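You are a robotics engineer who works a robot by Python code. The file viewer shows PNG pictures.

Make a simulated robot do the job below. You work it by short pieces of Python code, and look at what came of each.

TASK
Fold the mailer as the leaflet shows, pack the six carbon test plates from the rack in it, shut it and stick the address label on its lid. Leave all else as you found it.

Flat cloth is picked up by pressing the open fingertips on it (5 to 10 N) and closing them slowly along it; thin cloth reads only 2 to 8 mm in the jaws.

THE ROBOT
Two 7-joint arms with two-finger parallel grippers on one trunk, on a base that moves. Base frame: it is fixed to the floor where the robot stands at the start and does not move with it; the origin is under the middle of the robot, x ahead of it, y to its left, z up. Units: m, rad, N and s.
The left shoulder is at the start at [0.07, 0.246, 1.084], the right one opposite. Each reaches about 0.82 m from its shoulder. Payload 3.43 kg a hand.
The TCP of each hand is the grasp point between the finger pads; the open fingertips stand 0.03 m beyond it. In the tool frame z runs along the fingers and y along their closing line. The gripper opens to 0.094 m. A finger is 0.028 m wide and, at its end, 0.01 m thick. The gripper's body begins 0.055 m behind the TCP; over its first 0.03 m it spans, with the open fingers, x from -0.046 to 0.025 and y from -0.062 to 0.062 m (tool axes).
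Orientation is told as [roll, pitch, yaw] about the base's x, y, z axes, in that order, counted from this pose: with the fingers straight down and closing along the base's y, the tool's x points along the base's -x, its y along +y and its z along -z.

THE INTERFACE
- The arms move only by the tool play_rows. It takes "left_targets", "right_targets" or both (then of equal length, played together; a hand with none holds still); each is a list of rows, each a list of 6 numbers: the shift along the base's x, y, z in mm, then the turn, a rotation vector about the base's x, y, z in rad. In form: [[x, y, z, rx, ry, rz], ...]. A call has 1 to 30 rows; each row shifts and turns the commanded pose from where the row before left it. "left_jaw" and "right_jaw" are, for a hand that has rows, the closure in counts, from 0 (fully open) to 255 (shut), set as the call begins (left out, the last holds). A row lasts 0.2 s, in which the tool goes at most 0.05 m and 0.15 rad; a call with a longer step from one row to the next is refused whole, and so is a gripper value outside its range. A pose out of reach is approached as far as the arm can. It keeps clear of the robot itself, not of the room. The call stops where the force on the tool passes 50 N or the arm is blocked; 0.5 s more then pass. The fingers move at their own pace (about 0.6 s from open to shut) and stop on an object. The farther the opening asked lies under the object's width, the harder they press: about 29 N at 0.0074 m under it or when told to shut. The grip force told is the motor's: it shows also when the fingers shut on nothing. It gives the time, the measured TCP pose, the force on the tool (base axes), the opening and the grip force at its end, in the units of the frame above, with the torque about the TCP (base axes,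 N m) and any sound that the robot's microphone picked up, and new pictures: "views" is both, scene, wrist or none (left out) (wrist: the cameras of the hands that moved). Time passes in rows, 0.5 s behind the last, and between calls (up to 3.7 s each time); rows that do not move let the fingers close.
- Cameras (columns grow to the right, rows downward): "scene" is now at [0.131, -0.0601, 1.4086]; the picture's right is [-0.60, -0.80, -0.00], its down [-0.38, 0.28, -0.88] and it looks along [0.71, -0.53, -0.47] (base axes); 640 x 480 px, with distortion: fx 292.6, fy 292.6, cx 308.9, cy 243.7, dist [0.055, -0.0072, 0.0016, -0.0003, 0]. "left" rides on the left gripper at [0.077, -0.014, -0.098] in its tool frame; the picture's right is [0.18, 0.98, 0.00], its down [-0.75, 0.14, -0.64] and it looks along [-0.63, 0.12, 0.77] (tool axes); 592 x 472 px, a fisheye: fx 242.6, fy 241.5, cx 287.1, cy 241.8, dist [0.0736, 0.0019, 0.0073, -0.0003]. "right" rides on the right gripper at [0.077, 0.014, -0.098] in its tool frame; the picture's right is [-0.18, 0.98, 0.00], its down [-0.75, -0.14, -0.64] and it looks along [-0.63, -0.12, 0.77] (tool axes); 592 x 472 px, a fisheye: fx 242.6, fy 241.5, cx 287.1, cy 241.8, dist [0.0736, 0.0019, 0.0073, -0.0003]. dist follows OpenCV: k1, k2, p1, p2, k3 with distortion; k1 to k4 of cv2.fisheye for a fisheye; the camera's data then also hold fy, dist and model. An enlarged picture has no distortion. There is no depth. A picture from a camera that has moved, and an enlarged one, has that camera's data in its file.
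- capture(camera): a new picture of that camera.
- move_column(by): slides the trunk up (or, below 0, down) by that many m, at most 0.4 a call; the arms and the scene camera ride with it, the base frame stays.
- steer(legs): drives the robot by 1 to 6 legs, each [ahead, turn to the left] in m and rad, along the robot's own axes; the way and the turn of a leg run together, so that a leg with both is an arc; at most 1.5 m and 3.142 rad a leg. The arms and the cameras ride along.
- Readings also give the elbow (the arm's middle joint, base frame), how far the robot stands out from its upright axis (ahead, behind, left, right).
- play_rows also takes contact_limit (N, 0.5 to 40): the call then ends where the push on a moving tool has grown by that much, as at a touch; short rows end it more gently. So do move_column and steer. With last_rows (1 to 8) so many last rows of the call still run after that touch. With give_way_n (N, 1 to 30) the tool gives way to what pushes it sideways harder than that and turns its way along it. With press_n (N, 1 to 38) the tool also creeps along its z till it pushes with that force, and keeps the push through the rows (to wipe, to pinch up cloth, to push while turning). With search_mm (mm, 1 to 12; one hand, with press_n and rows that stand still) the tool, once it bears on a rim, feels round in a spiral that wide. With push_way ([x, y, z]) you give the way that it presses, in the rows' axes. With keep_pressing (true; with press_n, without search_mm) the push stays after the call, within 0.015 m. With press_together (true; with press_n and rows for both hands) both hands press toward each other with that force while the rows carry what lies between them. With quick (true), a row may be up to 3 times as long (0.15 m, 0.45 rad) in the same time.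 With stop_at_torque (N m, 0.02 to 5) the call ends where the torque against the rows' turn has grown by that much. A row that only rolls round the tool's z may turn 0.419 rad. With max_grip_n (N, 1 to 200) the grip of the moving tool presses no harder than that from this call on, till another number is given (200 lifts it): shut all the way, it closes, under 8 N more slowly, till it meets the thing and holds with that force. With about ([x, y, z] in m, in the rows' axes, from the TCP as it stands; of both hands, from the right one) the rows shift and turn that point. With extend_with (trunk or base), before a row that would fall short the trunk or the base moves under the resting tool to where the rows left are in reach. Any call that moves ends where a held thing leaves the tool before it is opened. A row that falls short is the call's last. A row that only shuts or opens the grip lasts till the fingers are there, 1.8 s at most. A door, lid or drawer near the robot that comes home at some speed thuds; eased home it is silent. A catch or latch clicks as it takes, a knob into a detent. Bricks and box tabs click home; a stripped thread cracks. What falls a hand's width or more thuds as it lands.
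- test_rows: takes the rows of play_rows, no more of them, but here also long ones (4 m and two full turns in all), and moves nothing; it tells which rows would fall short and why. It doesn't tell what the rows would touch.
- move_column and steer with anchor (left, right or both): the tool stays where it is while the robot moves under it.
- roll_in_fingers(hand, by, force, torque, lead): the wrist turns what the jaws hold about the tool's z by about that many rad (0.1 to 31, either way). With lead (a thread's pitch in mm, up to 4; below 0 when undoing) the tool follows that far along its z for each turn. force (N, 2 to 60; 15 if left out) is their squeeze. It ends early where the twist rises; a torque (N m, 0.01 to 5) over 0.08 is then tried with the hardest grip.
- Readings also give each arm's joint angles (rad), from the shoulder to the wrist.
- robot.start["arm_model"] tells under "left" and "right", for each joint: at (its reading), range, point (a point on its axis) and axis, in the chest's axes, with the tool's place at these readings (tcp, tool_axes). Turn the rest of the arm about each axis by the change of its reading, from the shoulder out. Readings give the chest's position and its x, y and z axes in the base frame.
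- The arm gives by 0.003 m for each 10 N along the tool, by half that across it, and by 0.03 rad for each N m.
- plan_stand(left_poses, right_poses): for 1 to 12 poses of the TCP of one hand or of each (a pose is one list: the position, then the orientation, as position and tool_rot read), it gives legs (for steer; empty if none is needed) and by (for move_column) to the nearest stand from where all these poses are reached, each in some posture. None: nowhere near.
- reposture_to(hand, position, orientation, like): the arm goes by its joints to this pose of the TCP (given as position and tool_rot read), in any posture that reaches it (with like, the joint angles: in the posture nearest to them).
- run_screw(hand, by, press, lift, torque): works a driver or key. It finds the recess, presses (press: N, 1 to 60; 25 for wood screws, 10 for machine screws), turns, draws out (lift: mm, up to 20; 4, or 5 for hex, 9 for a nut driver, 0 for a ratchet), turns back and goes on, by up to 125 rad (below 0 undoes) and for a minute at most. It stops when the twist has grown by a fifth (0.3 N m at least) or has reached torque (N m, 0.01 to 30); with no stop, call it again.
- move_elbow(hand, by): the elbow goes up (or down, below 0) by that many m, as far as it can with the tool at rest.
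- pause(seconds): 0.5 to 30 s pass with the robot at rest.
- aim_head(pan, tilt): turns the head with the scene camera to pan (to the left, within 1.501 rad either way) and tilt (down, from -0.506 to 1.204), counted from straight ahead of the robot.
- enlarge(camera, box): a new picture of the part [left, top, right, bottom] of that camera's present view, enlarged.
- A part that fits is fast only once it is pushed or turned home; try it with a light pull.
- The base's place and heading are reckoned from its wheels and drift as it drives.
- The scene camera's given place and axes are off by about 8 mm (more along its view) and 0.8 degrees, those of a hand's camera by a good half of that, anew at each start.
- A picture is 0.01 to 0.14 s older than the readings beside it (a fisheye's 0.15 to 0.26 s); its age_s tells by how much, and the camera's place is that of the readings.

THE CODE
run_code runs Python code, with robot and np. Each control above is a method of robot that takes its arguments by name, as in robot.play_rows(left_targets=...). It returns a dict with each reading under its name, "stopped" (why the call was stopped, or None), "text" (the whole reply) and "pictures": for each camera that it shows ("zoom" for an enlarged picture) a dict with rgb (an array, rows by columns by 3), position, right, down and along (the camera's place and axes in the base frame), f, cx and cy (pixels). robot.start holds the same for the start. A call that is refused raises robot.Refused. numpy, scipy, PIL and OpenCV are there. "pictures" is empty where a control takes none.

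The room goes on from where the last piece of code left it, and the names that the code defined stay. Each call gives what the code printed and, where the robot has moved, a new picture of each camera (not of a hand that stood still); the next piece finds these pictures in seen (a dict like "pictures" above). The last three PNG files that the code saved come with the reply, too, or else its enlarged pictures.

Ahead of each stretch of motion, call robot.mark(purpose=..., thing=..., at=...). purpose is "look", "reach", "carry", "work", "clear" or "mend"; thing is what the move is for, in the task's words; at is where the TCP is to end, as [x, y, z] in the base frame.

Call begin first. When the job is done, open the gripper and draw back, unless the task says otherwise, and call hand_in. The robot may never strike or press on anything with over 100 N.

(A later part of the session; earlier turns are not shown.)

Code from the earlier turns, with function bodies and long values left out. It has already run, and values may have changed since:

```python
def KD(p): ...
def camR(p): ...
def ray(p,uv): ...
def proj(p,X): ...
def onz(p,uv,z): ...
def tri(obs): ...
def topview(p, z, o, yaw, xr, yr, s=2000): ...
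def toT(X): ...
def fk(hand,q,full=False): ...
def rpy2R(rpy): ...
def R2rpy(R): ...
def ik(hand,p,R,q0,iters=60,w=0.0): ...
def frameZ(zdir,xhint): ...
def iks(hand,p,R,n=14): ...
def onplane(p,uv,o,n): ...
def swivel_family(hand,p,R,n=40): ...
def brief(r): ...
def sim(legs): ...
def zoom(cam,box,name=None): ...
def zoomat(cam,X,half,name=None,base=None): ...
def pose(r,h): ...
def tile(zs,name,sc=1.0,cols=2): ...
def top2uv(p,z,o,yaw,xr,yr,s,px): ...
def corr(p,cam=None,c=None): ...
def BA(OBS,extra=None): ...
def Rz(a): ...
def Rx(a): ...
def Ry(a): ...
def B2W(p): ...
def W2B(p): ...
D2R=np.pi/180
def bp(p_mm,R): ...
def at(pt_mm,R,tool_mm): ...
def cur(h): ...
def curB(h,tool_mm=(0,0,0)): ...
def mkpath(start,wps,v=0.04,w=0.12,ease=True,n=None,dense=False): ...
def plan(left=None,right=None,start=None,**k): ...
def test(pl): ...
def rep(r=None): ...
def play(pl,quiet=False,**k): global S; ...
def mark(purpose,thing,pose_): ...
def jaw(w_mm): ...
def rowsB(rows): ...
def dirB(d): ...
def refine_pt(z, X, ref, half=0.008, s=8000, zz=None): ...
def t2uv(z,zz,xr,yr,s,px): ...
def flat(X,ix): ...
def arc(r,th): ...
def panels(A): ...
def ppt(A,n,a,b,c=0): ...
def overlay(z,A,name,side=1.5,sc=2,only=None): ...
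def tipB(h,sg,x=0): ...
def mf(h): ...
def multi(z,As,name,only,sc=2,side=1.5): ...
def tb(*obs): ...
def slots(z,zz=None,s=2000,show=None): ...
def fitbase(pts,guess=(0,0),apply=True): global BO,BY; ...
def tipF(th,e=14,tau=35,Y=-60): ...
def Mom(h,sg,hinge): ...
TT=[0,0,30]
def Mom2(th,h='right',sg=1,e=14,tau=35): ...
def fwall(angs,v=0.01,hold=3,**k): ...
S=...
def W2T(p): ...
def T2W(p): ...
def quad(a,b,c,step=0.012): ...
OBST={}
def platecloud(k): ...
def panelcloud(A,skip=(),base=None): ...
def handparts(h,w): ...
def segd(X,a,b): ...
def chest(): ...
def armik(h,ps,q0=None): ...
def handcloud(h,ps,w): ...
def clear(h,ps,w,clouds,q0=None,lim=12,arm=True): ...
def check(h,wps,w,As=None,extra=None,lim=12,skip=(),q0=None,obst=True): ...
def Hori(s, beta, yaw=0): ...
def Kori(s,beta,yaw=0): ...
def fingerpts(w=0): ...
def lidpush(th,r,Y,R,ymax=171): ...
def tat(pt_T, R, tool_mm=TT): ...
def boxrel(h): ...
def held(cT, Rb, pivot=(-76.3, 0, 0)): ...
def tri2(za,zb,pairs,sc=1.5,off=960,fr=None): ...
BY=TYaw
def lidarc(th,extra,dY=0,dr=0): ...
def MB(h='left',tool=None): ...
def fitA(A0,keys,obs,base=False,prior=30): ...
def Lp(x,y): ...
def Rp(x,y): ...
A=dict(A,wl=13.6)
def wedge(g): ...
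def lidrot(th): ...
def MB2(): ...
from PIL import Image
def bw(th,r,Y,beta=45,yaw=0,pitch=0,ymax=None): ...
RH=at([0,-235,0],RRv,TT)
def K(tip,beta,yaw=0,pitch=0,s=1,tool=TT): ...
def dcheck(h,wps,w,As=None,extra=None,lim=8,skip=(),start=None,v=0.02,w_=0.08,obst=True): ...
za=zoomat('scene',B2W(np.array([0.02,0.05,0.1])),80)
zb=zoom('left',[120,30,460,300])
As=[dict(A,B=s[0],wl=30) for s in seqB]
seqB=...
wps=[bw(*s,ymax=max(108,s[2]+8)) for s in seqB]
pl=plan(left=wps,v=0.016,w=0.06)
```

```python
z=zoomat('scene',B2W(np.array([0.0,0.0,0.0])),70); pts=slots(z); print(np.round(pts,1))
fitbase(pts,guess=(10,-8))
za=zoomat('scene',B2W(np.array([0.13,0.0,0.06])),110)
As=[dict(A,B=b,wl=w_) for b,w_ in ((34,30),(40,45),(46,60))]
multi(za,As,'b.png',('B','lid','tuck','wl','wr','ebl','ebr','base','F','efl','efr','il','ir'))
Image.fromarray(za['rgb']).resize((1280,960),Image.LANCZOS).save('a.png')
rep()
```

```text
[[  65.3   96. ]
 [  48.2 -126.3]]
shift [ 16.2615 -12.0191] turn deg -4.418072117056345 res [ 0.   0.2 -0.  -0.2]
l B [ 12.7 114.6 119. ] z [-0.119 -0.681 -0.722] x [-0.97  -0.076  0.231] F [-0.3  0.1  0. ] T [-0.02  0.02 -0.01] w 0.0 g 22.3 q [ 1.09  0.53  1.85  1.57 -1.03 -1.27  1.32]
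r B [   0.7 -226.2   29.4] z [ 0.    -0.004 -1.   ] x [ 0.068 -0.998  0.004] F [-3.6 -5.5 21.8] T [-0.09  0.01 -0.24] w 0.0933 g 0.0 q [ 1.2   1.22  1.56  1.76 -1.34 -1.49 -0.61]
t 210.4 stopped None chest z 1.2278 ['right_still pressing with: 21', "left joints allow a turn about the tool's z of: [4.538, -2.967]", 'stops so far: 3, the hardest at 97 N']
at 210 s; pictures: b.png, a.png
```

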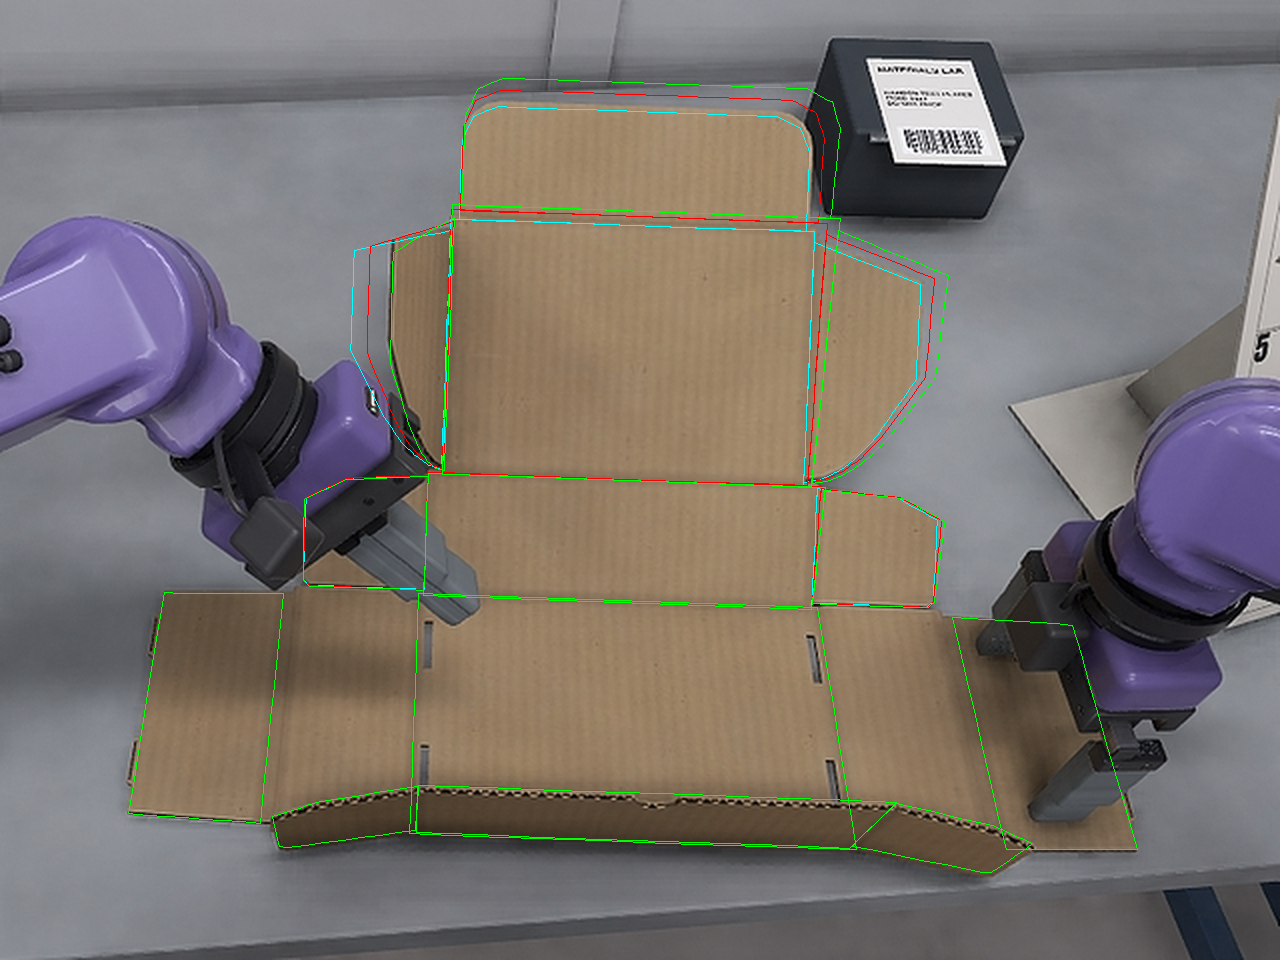

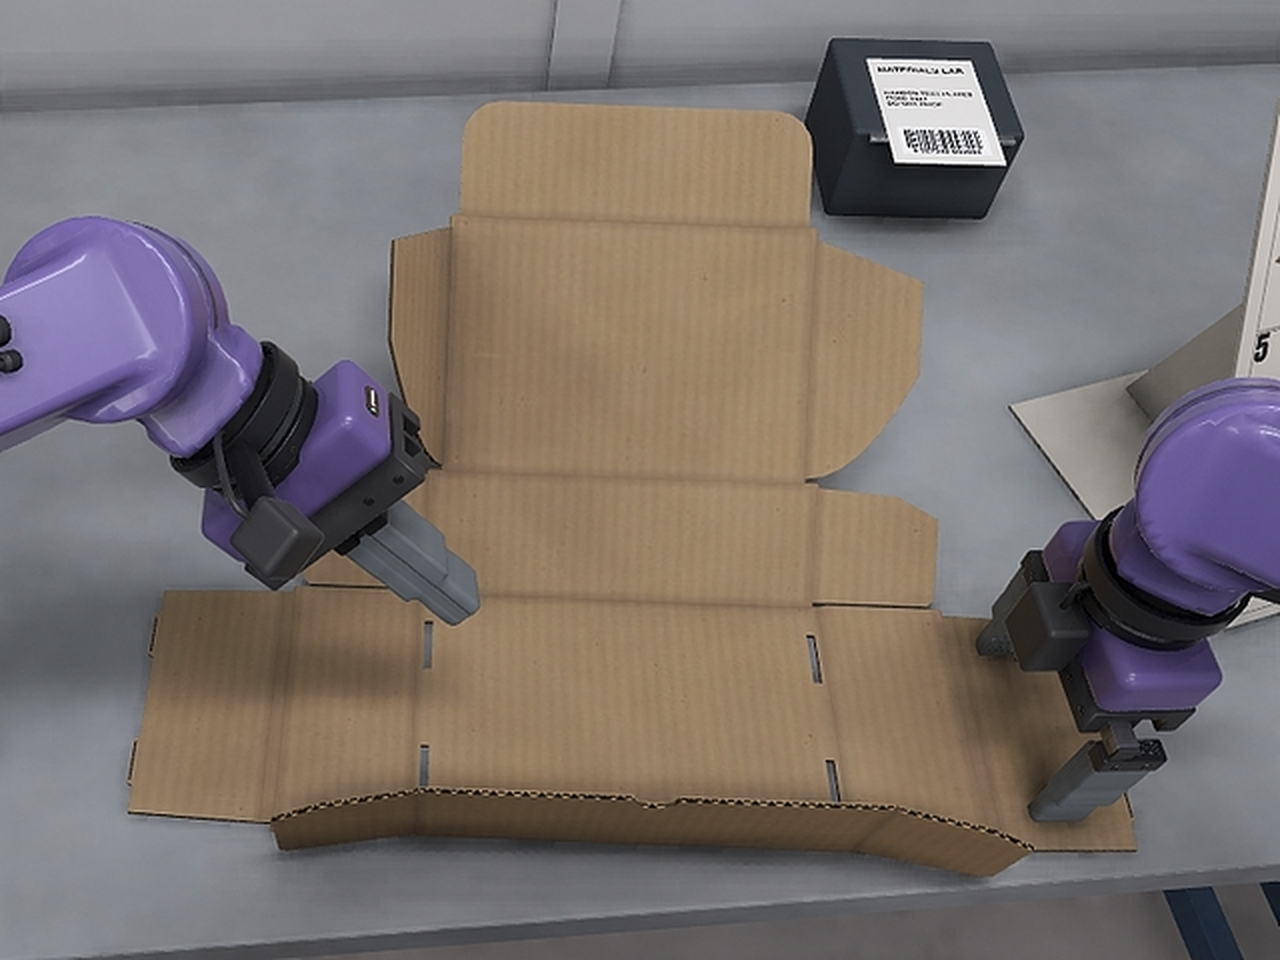

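```python
A.update(B=35.5,wl=60)
RH=cur('right'); ex={'R':handcloud('right',RH,94)}
import itertools
out=[]
for r,beta,yaw,Y in itertools.product((110,125,140,155),(24,30,36),(5,12,20),(88,)):
    q=None; worst=99; wn=''; okk=True; qmin=9
    for th,Yt,Bt in ((32,150,35.5),(33,115,35.5),(35.5,Y,35.5),(50,Y,50),(65,Y,65)):
        ps=bw(th,r,Y,beta,yaw*(1 if th<45 else 0.7 if th<60 else 0.4),0,ymax=108); ps=(ps[0]+Rz(BY)@[0,(Yt-Y)/1000,0],ps[1])
        cl=dict(OBST); cl.update(panelcloud(dict(A,B=Bt)))
        res,q,ok=clear('left',ps,0,cl,q,30); okk&=ok; qmin=min(qmin,q[3])
        for d,a,b in res:
            if a.startswith(('tip','fing')) and b in('lid','wl','B'): continue
            if d<worst: worst=d; wn='%s/%s@%d'%(a,b,th)
    if okk: out.append((worst,r,beta,yaw,wn,round(qmin,2)))
for o in sorted(out,reverse=True)[:14]: print(o)
```

```text
(2, 110, 24, 12, 'body/wl@35', np.float64(0.47))
(0, 110, 24, 20, 'body/wl@35', np.float64(0.78))
(-2, 155, 24, 20, 'body/wl@35', np.float64(0.39))
(-2, 140, 24, 20, 'body/wl@35', np.float64(0.57))
(-3, 125, 30, 12, 'body/wl@35', np.float64(0.23))
(-3, 125, 24, 20, 'body/wl@35', np.float64(0.69))
(-3, 110, 30, 12, 'body/wl@35', np.float64(0.51))
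(-6, 155, 30, 20, 'body/wl@35', np.float64(0.38))
(-6, 140, 30, 20, 'body/wl@35', np.float64(0.57))
(-6, 125, 30, 20, 'body/wl@35', np.float64(0.69))
(-7, 110, 36, 12, 'body/wl@35', np.float64(0.5))
(-7, 110, 30, 20, 'body/wl@35', np.float64(0.78))
(-9, 155, 36, 20, 'body/wl@35', np.float64(0.22))
(-10, 140, 36, 20, 'body/wl@35', np.float64(0.52))
at 210 s; pictures: none, as the robot has not moved
```

```python
out=[]
for r,beta,yaw in itertools.product((105,115,125,140),(20,24,28,32),(8,14,20)):
    q=None; worst=99; wn=''; okk=True; qmin=9
    for th,Y,Yt,Bt in ((31,95,150,35.5),(32,95,120,35.5),(35.5,95,95,35.5),(50,90,90,50),(65,86,86,65),(80,84,84,80)):
        ps=bw(th,r,Y,beta+max(0,th-50)*0.15,yaw*(1 if th<45 else 0.7 if th<60 else 0.3 if th<70 else 0),0,ymax=108); ps=(ps[0]+Rz(BY)@[0,(Yt-Y)/1000,0],ps[1])
        cl=dict(OBST); cl.update(panelcloud(dict(A,B=Bt)))
        res,q,ok=clear('left',ps,0,cl,q,30); okk&=ok; qmin=min(qmin,q[3])
        for d,a,b in res:
            if a.startswith(('tip','fing')) and b in('lid','wl','B'): continue
            if d<worst: worst=d; wn='%s/%s@%d'%(a,b,th)
    if okk: out.append((worst,r,beta,yaw,wn,round(float(qmin),2)))
for o in sorted(out,reverse=True)[:14]: print(o)
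```

```text
(6, 140, 20, 20, 'body/wl@35', 0.58)
(6, 115, 24, 14, 'body/wl@35', 0.57)
(5, 125, 24, 14, 'body/wl@35', 0.46)
(5, 105, 24, 14, 'fore/plate3@31', 0.65)
(4, 115, 24, 20, 'body/wl@35', 0.78)
(3, 105, 28, 8, 'body/wl@50', 0.37)
(2, 140, 24, 20, 'body/wl@35', 0.61)
(2, 125, 24, 20, 'body/wl@35', 0.72)
(2, 125, 20, 20, 'fore/plate2@31', 0.69)
(1, 125, 20, 14, 'wrist/plate5@31', 0.38)
(1, 115, 20, 14, 'wrist/plate5@31', 0.52)
(1, 105, 28, 14, 'body/wl@50', 0.68)
(0, 125, 28, 14, 'body/wl@35', 0.5)
(0, 115, 28, 14, 'body/wl@50', 0.6)
at 210 s; pictures: none, as the robot has not moved
```

```python
e1=bw(33,116,96,25,14,0,ymax=108); t1=W2B(e1[0]+e1[1]@[0,0,0.03])*1000; print(t1)
wA=[K([40,150,105],44,4,6),K([130,172,88],40,12,0),K([t1[0]-8,152,t1[2]+14],34,14,0),K([t1[0]-2,122,t1[2]+2],28,14),e1]
dcheck('left',wA,0,A,lim=30)
pl=plan(left=wA,v=0.035); test(pl)
seqC=[(38,116,95,25,13,0),(52,120,90,25,9,0),(66,126,86,27,4,0),(80,132,84,30,0,0)]
wC=[bw(*s,ymax=108) for s in seqC]
check('left',wC,0,[dict(A,B=s[0]) for s in seqC],extra=ex,lim=25)
```

```text
[190.7645  96.      35.2252]
left 17 pts noik 0 q_end [ 0.97  0.08  2.22  0.56 -0.87 -1.11  0.32] body/wl:5@16 fing-/lid:6@16 fing-/wl:6@16 tip-/lid:14@15 tip-/wl:14@15 body/ebl:18@16 fing+/lid:18@16 fing+/wl:18@16 tip+/lid:21@16 tip+/wl:21@16 any/table:26@16 tip+/ebl:29@11
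TEST 10 rows: every row is in reach
0 ok [ 0.96  0.1   2.23  0.62 -0.88 -1.12  0.37] fing-/wl:1 fing-/lid:2 body/wl:4 tip-/lid:9 tip-/wl:10 fing+/lid:14 fing+/wl:14 tip+/lid:16 tip+/wl:16
1 ok [ 0.98  0.15  2.21  0.74 -0.88 -1.18  0.46] fing-/lid:2 fing-/wl:2 body/wl:5 tip-/lid:10 fing+/wl:11 fing+/lid:12 tip-/wl:13 tip+/lid:14 tip+/wl:15
2 ok [ 1.    0.22  2.17  0.89 -0.88 -1.25  0.58] fing-/lid:1 fing-/wl:2 body/wl:8 fing+/lid:8 fing+/wl:8 tip-/lid:8 tip+/lid:11 tip+/wl:13 tip-/wl:13
3 ok [ 1.01  0.32  2.12  1.11 -0.9  -1.28  0.72] fing-/lid:1 fing-/wl:1 fing+/lid:4 fing+/wl:4 tip-/lid:5 tip+/lid:6 tip+/wl:8 tip-/wl:10 body/wl:14
at 210 s; pictures: scene
```

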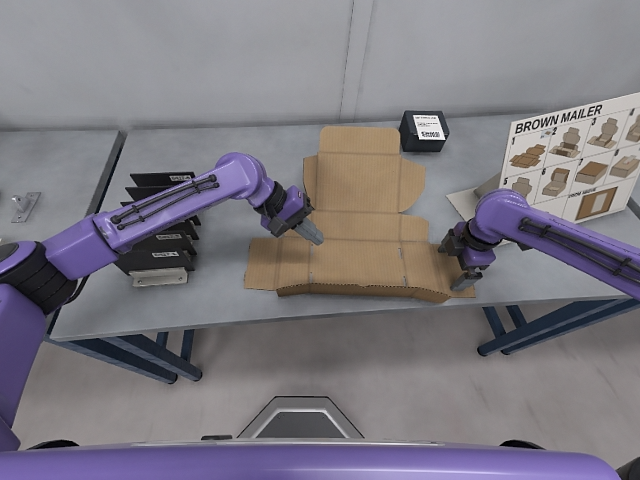

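```python
mark('mend','mailer: finger under the lid for the back wall',e1)
play(plan(left=wA,v=0.03))
zb=zoom('left',[150,60,450,300]); multi(zb,[A],'a.png',('B','lid','wl','ebl','tuck'))
```

```text
l B [183.8 123.1  48.4] z [ 0.223 -0.877 -0.425] x [-0.969 -0.247  0.002] F [ 0.4 -0.  -0.1] T [0.   0.02 0.  ] w 0.0 g 21.7 q [ 0.98  0.09  2.17  0.56 -0.82 -1.09  0.32]
r B [   0.7 -226.2   29.4] z [ 0.    -0.003 -1.   ] x [ 0.068 -0.998  0.003] F [-3.4 -3.7 19. ] T [-0.07 -0.02 -0.23] w 0.0932 g 0.1 q [ 1.2   1.22  1.56  1.76 -1.34 -1.49 -0.61]
t 213.2 stopped None chest z 1.2278 ['right_still pressing with: 21', "left joints allow a turn about the tool's z of: [3.316, -2.793]", 'stops so far: 3, the hardest at 97 N']
at 213 s; pictures: scene, left, a.png
```

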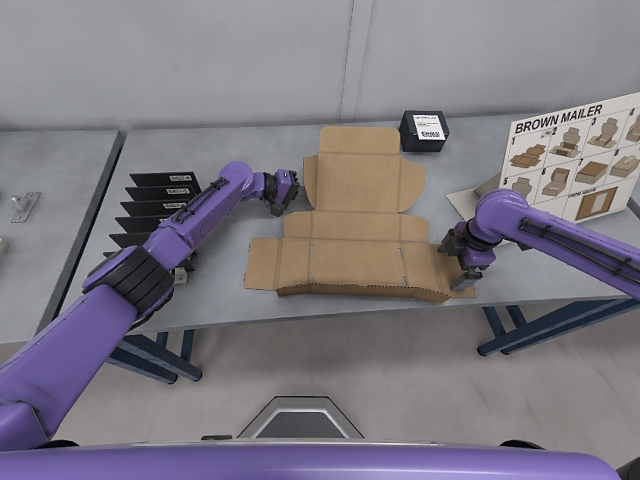

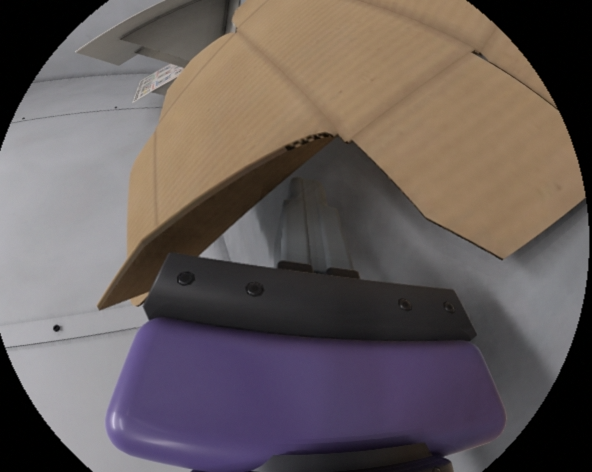

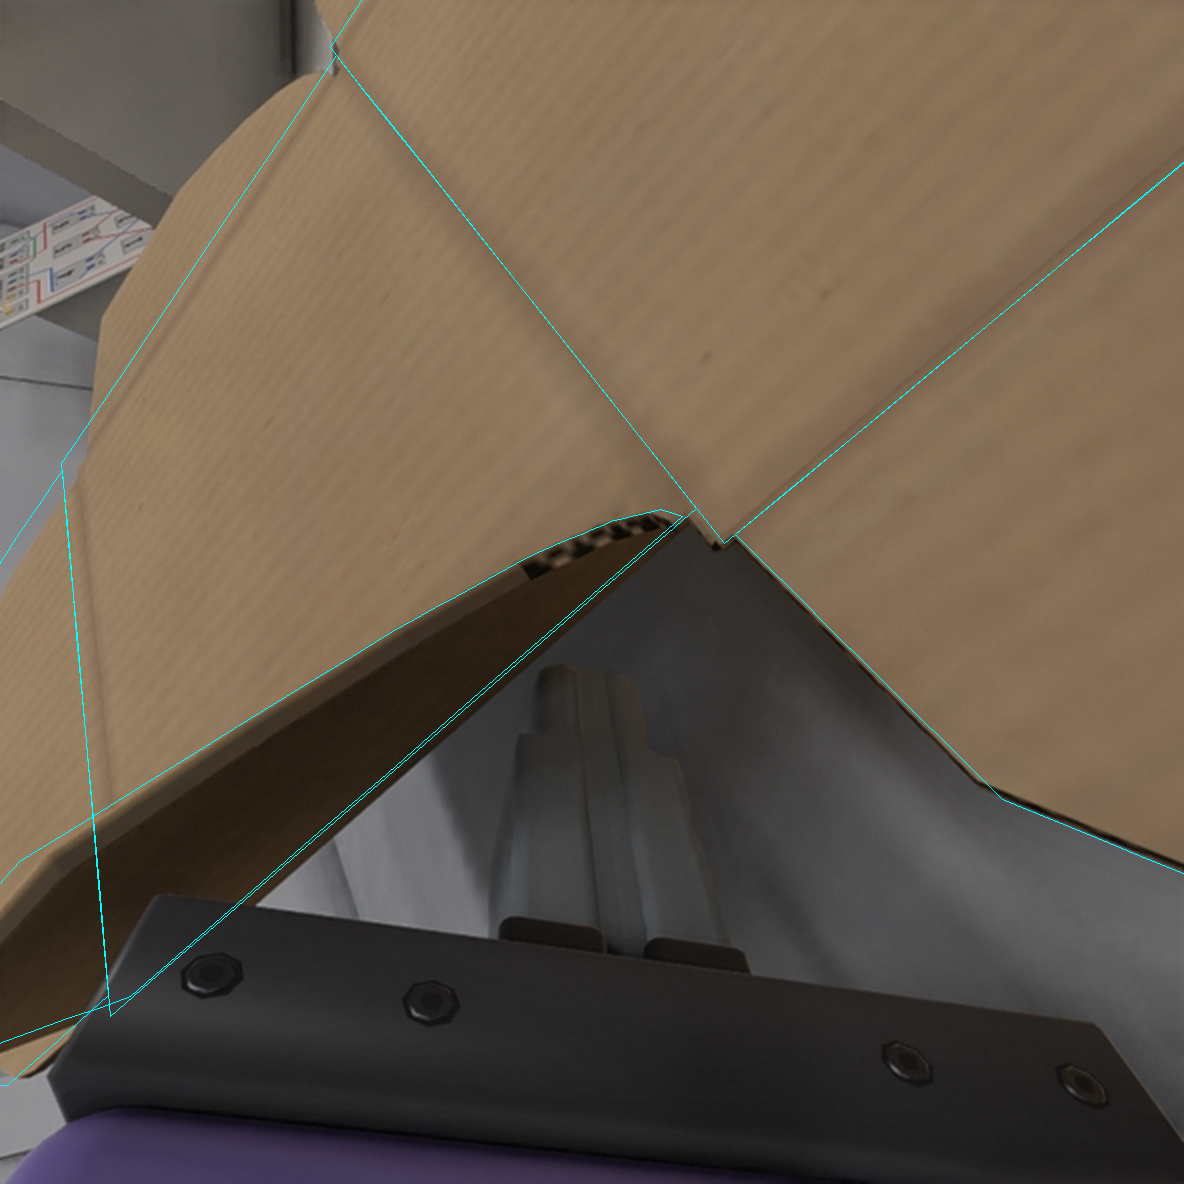

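```python
seqC=[(38,116,94,25,13,0),(52,120,89,25,9,0),(66,126,85,27,4,0),(80,130,82,30,0,0),(95,130,81,34,0,2)]
wC=[bw(*s,ymax=108) for s in seqC]
check('left',wC[-1:],0,[dict(A,B=95)],extra=ex,lim=25)
mark('work','mailer: fold the back wall up',wC[-1])
play(plan(left=wC,v=0.014,w=0.06))
```

```text
0 ok [ 1.06  0.44  1.96  1.34 -0.92 -1.18  0.87] fing+/lid:2 fing+/wl:2 tip+/lid:2 fing-/lid:3 tip-/lid:3 fing-/wl:4 tip+/wl:7 tip-/wl:12 body/lid:15
l B [ 82.4 103.5 145.9] z [-0.02  -0.828 -0.561] x [-1.     0.006  0.028] F [ 2.8 -0.6 -1.3] T [ 0.05 -0.06  0.03] w 0.0 g 22.1 q [ 1.06  0.43  1.97  1.32 -0.92 -1.19  0.86]
r B [   0.8 -225.9   29.4] z [ 0.002 -0.003 -1.   ] x [ 0.075 -0.997  0.003] F [-3.  -4.4 22. ] T [-0.07 -0.01 -0.1 ] w 0.0932 g 0.0 q [ 1.2   1.21  1.56  1.75 -1.34 -1.48 -0.61]
t 216.3 stopped None chest z 1.23 ['right_still pressing with: 21', "left joints allow a turn about the tool's z of: [4.014, -3.142]", 'stops so far: 3, the hardest at 97 N']
at 216 s; pictures: scene, left
```

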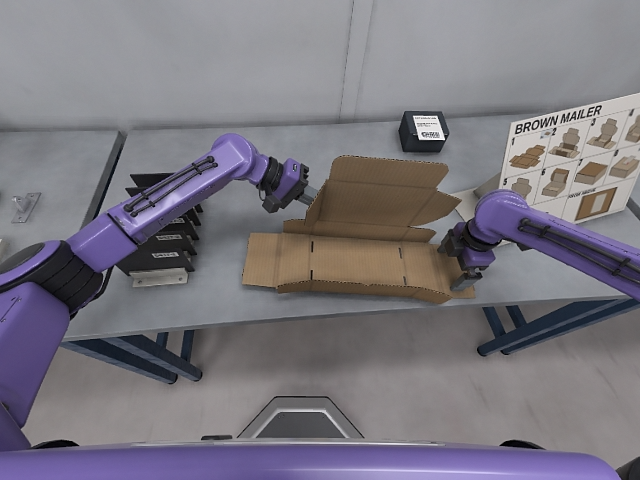

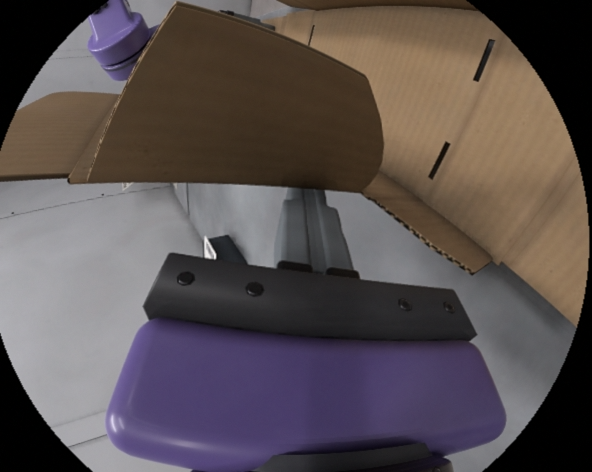

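```python
za=zoomat('scene',B2W(np.array([0.04,0.02,0.09])),95)
zb=zoom('left',[120,0,560,350])
tile([za,zb],'a.png',1.5)
multi(za,[dict(A,B=90,lid=6)],'b.png',('B','lid','tuck','wl','wr','ebl','ebr','base','F','efl','efr','il','ir'))
```

```text
at 216 s; pictures: a.png, b.png
```

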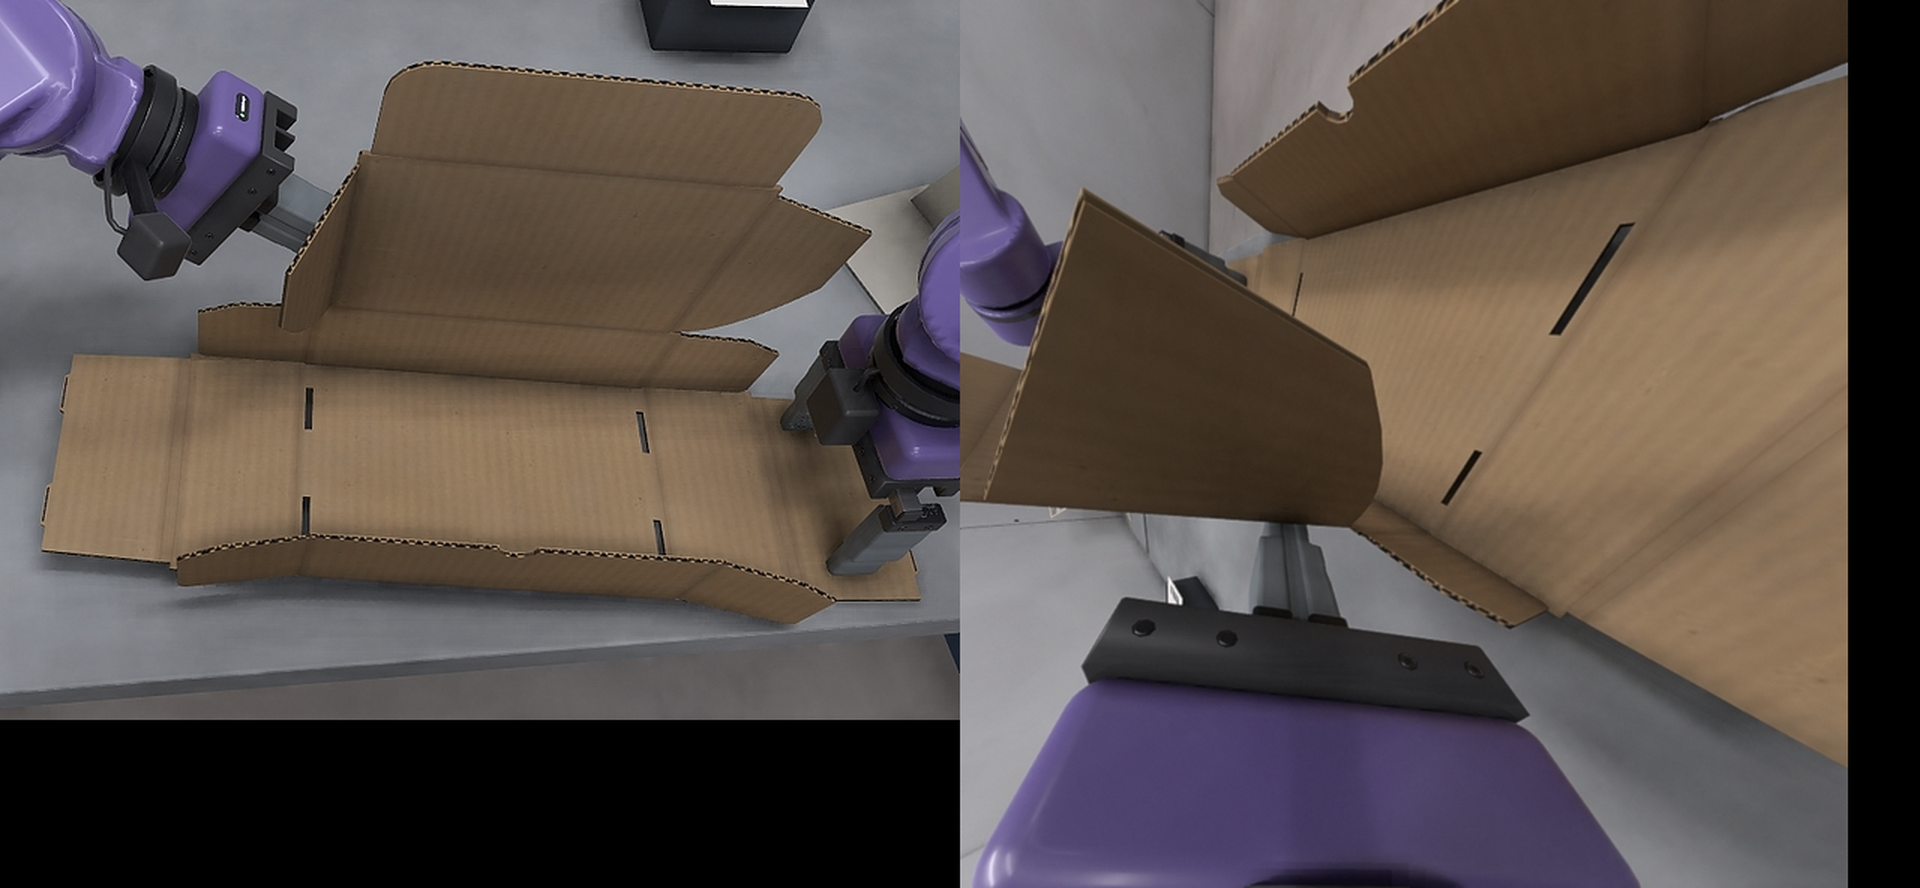

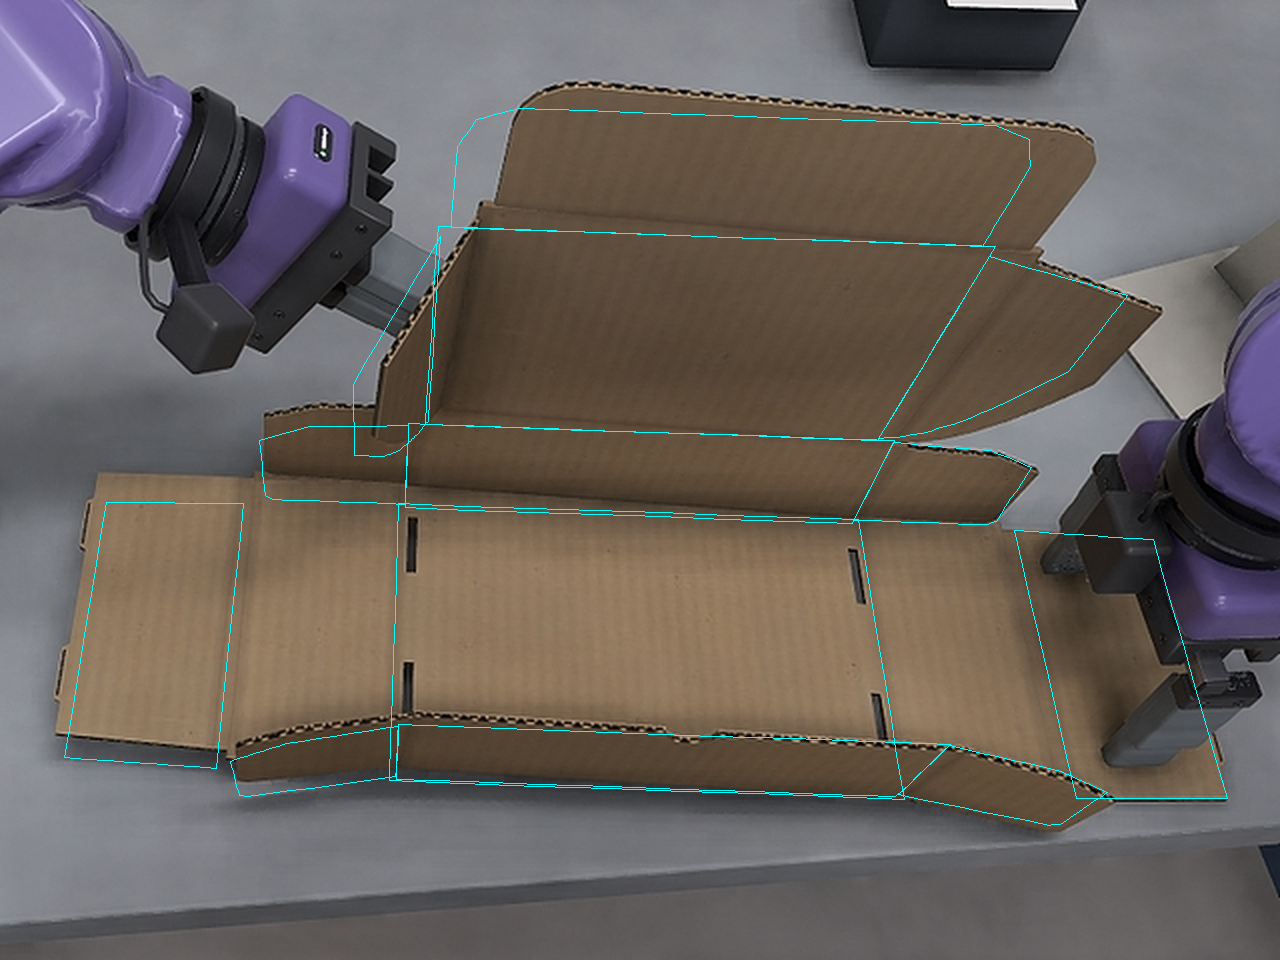

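```python
seqD=[(106,116,79,39,0,6),(118,100,80,47,0,12),(127,80,82,56,0,15),(132,63,84,62,0,15)]
wD=[bw(*s,ymax=115) for s in seqD]
check('left',wD,0,[dict(A,B=s[0]) for s in seqD],extra=ex,lim=12)
mark('work','mailer: overfold the back wall so that it stays up',wD[-1])
pl=plan(left=wD,v=0.011,w=0.05); pl['left_targets']+=[[0]*6]*2
play(pl); print(mf('left'))
```

```text
0 ok [ 1.09  0.45  1.91  1.37 -0.95 -1.21  1.  ] tip+/lid:2 fing+/lid:3 fing+/wl:4 tip-/lid:5 fing-/lid:8 tip+/wl:10 fing-/wl:11
1 ok [ 1.15  0.4   1.82  1.33 -0.92 -1.33  1.15] tip+/lid:3 fing+/lid:6 tip-/lid:6 fing+/wl:7 tip+/wl:12
2 ok [ 1.2   0.32  1.74  1.23 -0.9  -1.45  1.23] tip+/lid:2 tip-/lid:6 fing+/lid:9 fing+/wl:9 tip+/B:10
3 ok [ 1.23  0.25  1.69  1.13 -0.92 -1.51  1.26] tip+/B:1 tip+/lid:1 tip-/B:5 tip-/lid:5 fing+/lid:11 fing+/wl:11
l B [50.5 99.9 81. ] z [-0.233 -0.473 -0.85 ] x [-0.964 -0.001  0.265] F [-1.3 -0.9  5.1] T [-0.08  0.11 -0.03] w 0.0 g 21.7 q [ 1.25  0.25  1.68  1.14 -0.89 -1.52  1.26]
r B [   1.  -225.8   29.4] z [ 0.002 -0.001 -1.   ] x [ 0.075 -0.997  0.001] F [-0.5 -3.  20.1] T [-0.07  0.06 -0.04] w 0.0932 g 0.1 q [ 1.21  1.22  1.56  1.76 -1.33 -1.49 -0.61]
t 219.6 stopped None chest z 1.2264 ['left_mean force: [-1.59, 0.48, 4.42]', 'right_mean force: [-2.89, -2.24, 19.64]', 'right_still pressing with: 21', "left joints allow a turn about the tool's z of: [4.363, -2.618]", 'stops so far: 3, the hardest at 97 N']
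[-1.64 -0.24  4.42]
at 220 s; pictures: scene, left
```

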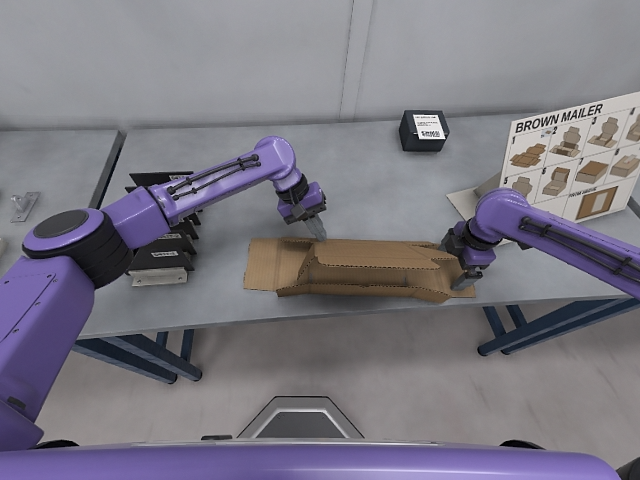

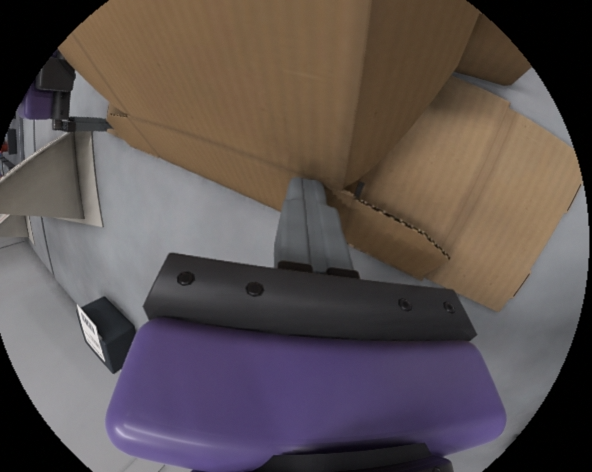

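```python
CN=[14,10,30]
def polB(p): 
    d=p-[76.3,0,-1.5]; return round(float(np.hypot(d[0],d[2])),1),round(float(np.degrees(np.arctan2(d[2],d[0]))),1),round(float(p[1]),1)
print(polB(curB('left',CN)[0]))
def arcstep(a0,a1,r,dr=0,n=3,hold=3):
    an=np.linspace(a0,a1,n+1)*D2R; rr=r+np.linspace(0,dr,n+1)
    p=np.c_[rr*np.cos(an),0*an,rr*np.sin(an)]
    return rowsB(np.r_[np.c_[np.diff(p,axis=0),np.zeros((n,3))],np.zeros((hold,6))])
for a0,a1,dr in ((130.3,136,-0.3),(136,141,-0.6),(141,144.5,-0.6)):
    play({'left_targets':arcstep(a0,a1,73,dr)},quiet=True)
    F=mf('left'); print(a1,polB(curB('left',CN)[0]),F,mf('right'),np.round(np.array(S['right_torque'])@Rz(BY),2))
    if np.linalg.norm(F)>17 or S['stopped']: break
za=zoomat('scene',B2W(np.array([0.0,0.06,0.05])),70); zb=zoom('left',[200,0,590,330]); tile([za,zb],'a.png',1.5)
```

```text
(73.6, 130.2, 94.6)
136 (75.4, 135.0, 95.0) [-1.23  0.29  5.75] [-1.62 -4.41 21.28] [-0.1   0.04 -0.05]
141 (72.9, 139.3, 94.6) [ 0.48 -0.51  8.64] [-1.76 -3.78 21.03] [-0.08  0.04 -0.05]
144.5 (73.8, 142.9, 93.8) [ 1.05  0.94 11.62] [-1.46 -3.99 21.29] [-0.09  0.02 -0.05]
at 224 s; pictures: scene, left, a.png
```

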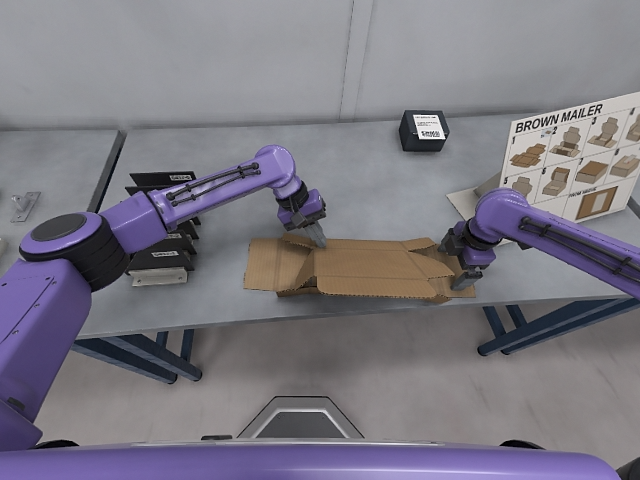

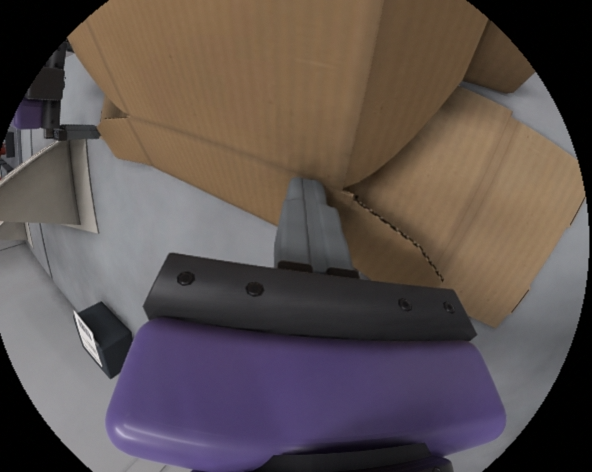

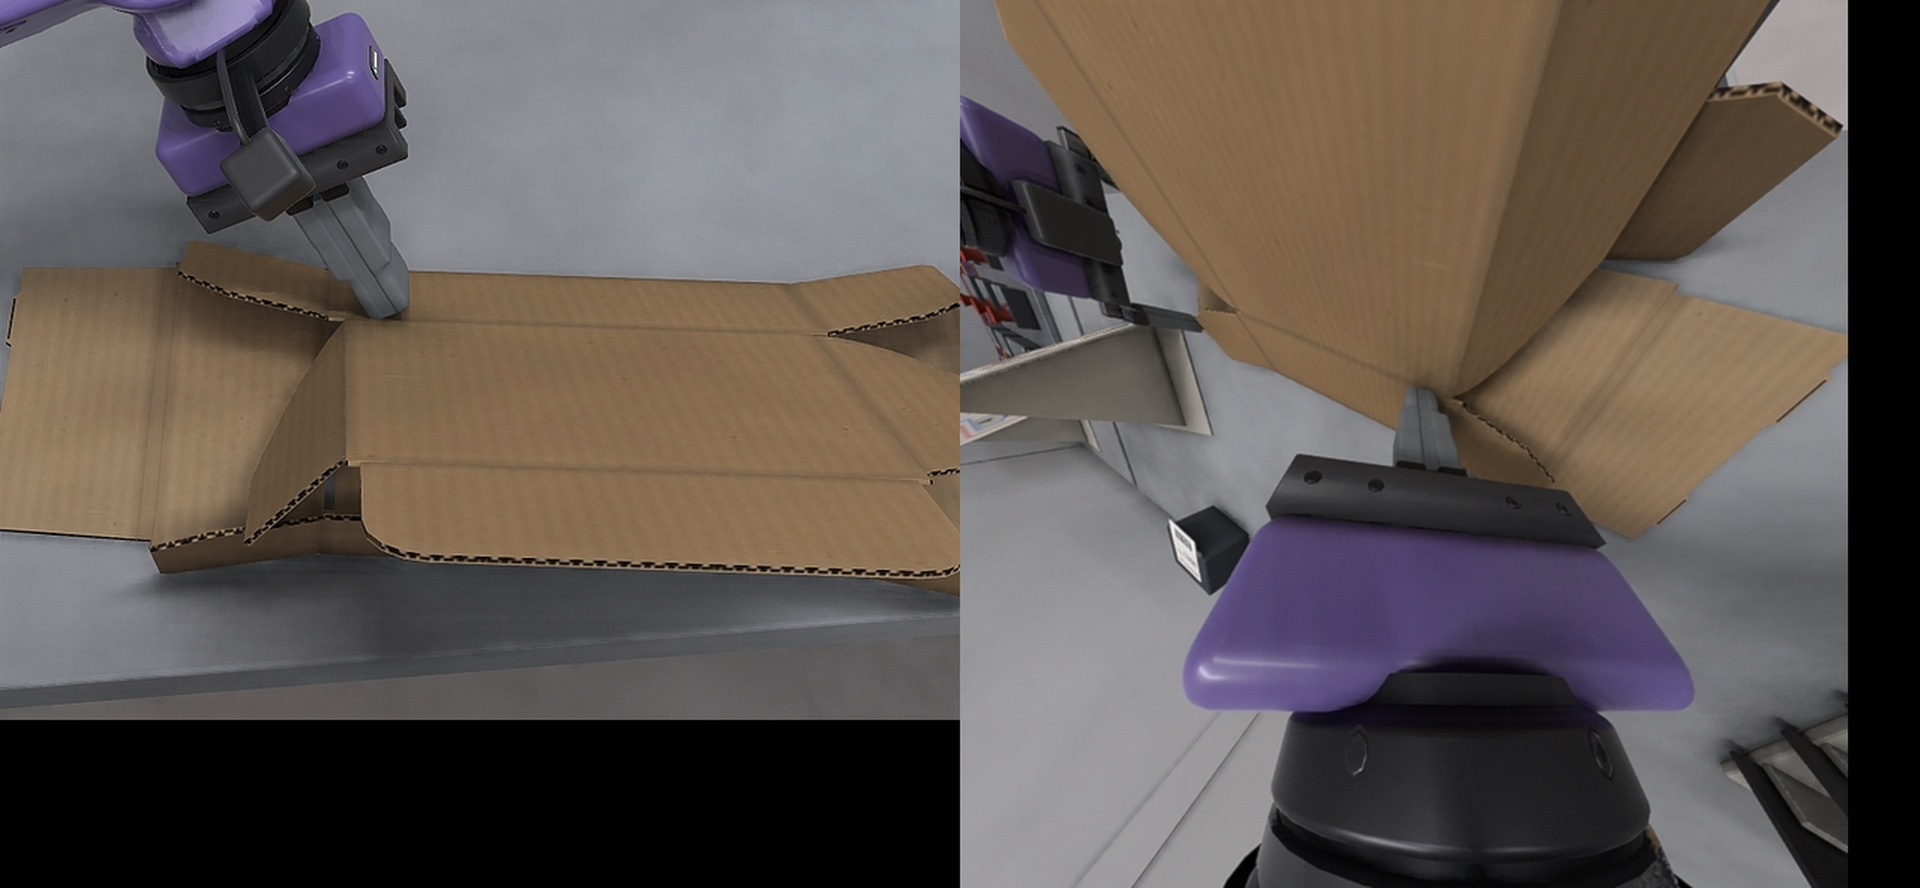

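```python
A1,_=fitA(dict(A,B=143,ebl=-20,ebr=-20),['B','lid','ebl','wl'],[(za,Lp(343,319),'lid',(0,107,-1.5)),(za,Lp(347,461),'lid',(149,107,-1.5)),(za,Lp(927,483),'lid',(149,-107,-1.5)),(za,Lp(249,543),'wl',(120.5,63.5,0)),(za,Lp(180,272),'ebl',(55,71.6,0)),(za,Lp(330,320),'B',(72.6,115,0))])
```

```text
{'B': 142.8, 'lid': -0.4, 'ebl': -11.9, 'wl': 53.9} res mm [1.2 0.1 0.8 1.3 0.  0.9]
at 224 s; pictures: none, as the robot has not moved
```

```python
play({'left_targets':arcstep(144.5,149.5,73,-0.6,n=4,hold=2)},quiet=True)
print(polB(curB('left',CN)[0]),mf('left'),mf('right'),S['stopped'])
seqE=[(138,63,86,61,0,15),(130,62,94,57,0,14),(119,56,112,50,0,10),(104,52,118,46,0,4),(88,50,120,45,0,0),(72,46,128,45,0,0)]
wE=[bw(*s,ymax=max(115,s[2]+8)) for s in seqE]
check('left',wE,0,[dict(A,B=max(s[0],80),ebl=-8) for s in seqE],extra=ex,lim=10)
if not S['stopped']:
    mark('clear','mailer: let the back wall rise',wE[-1])
    play(plan(left=wE,v=0.014,w=0.06))
    za=zoomat('scene',B2W(np.array([0.04,0.0,0.09])),100); zb=zoom('left',[120,0,560,350]); tile([za,zb],'a.png',1.5)
```

```text
(73.9, 146.2, 95.6) [ 0.19  1.99 15.07] [-0.58 -4.4  20.47] None
0 ok [ 1.21  0.27  1.7   1.17 -0.93 -1.49  1.25] tip+/B:1 tip+/lid:1 tip-/B:6 tip-/lid:6
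1 ok [ 1.19  0.31  1.74  1.18 -0.92 -1.45  1.19] tip+/B:1 tip+/lid:2 tip+/wl:5 tip-/B:5 tip-/lid:5
2 ok [ 1.12  0.4   1.81  1.22 -0.94 -1.35  1.03] tip+/ebl:2 fing+/ebl:3 tip+/B:3 tip-/B:6 tip-/ebl:6 tip-/lid:9 tip-/wl:10
3 ok [ 1.07  0.43  1.86  1.23 -0.99 -1.25  0.89] fing+/ebl:0 tip+/ebl:1 tip-/ebl:3 tip-/B:4 fing-/ebl:5 tip+/B:5
4 ok [ 1.05  0.42  1.89  1.2  -1.02 -1.21  0.8 ] fing+/ebl:-4 fing-/ebl:-1 tip+/ebl:0 tip-/ebl:0 tip-/B:2 fing-/B:6 tip+/B:6
5 ok [ 1.05  0.36  1.91  1.05 -0.99 -1.24  0.72] fing+/ebl:4 fing-/ebl:5
l B [113.4 147.3  50.5] z [ 0.002 -0.705 -0.709] x [-1.     0.001 -0.004] F [ 0.4  0.1 -0.5] T [ 0.01  0.02 -0.01] w 0.0 g 21.9 q [ 1.05  0.36  1.88  1.05 -0.98 -1.22  0.7 ]
r B [   1.1 -225.8   29.4] z [ 0.002 -0.003 -1.   ] x [ 0.075 -0.997  0.003] F [-3.4 -4.8 22.2] T [-0.05  0.06 -0.06] w 0.0933 g 0.0 q [ 1.21  1.22  1.56  1.76 -1.33 -1.49 -0.61]
t 228.1 stopped None chest z 1.228 ['right_still pressing with: 21', "left joints allow a turn about the tool's z of: [3.84, -3.142]", 'stops so far: 3, the hardest at 97 N']
at 228 s; pictures: scene, left, a.png
```

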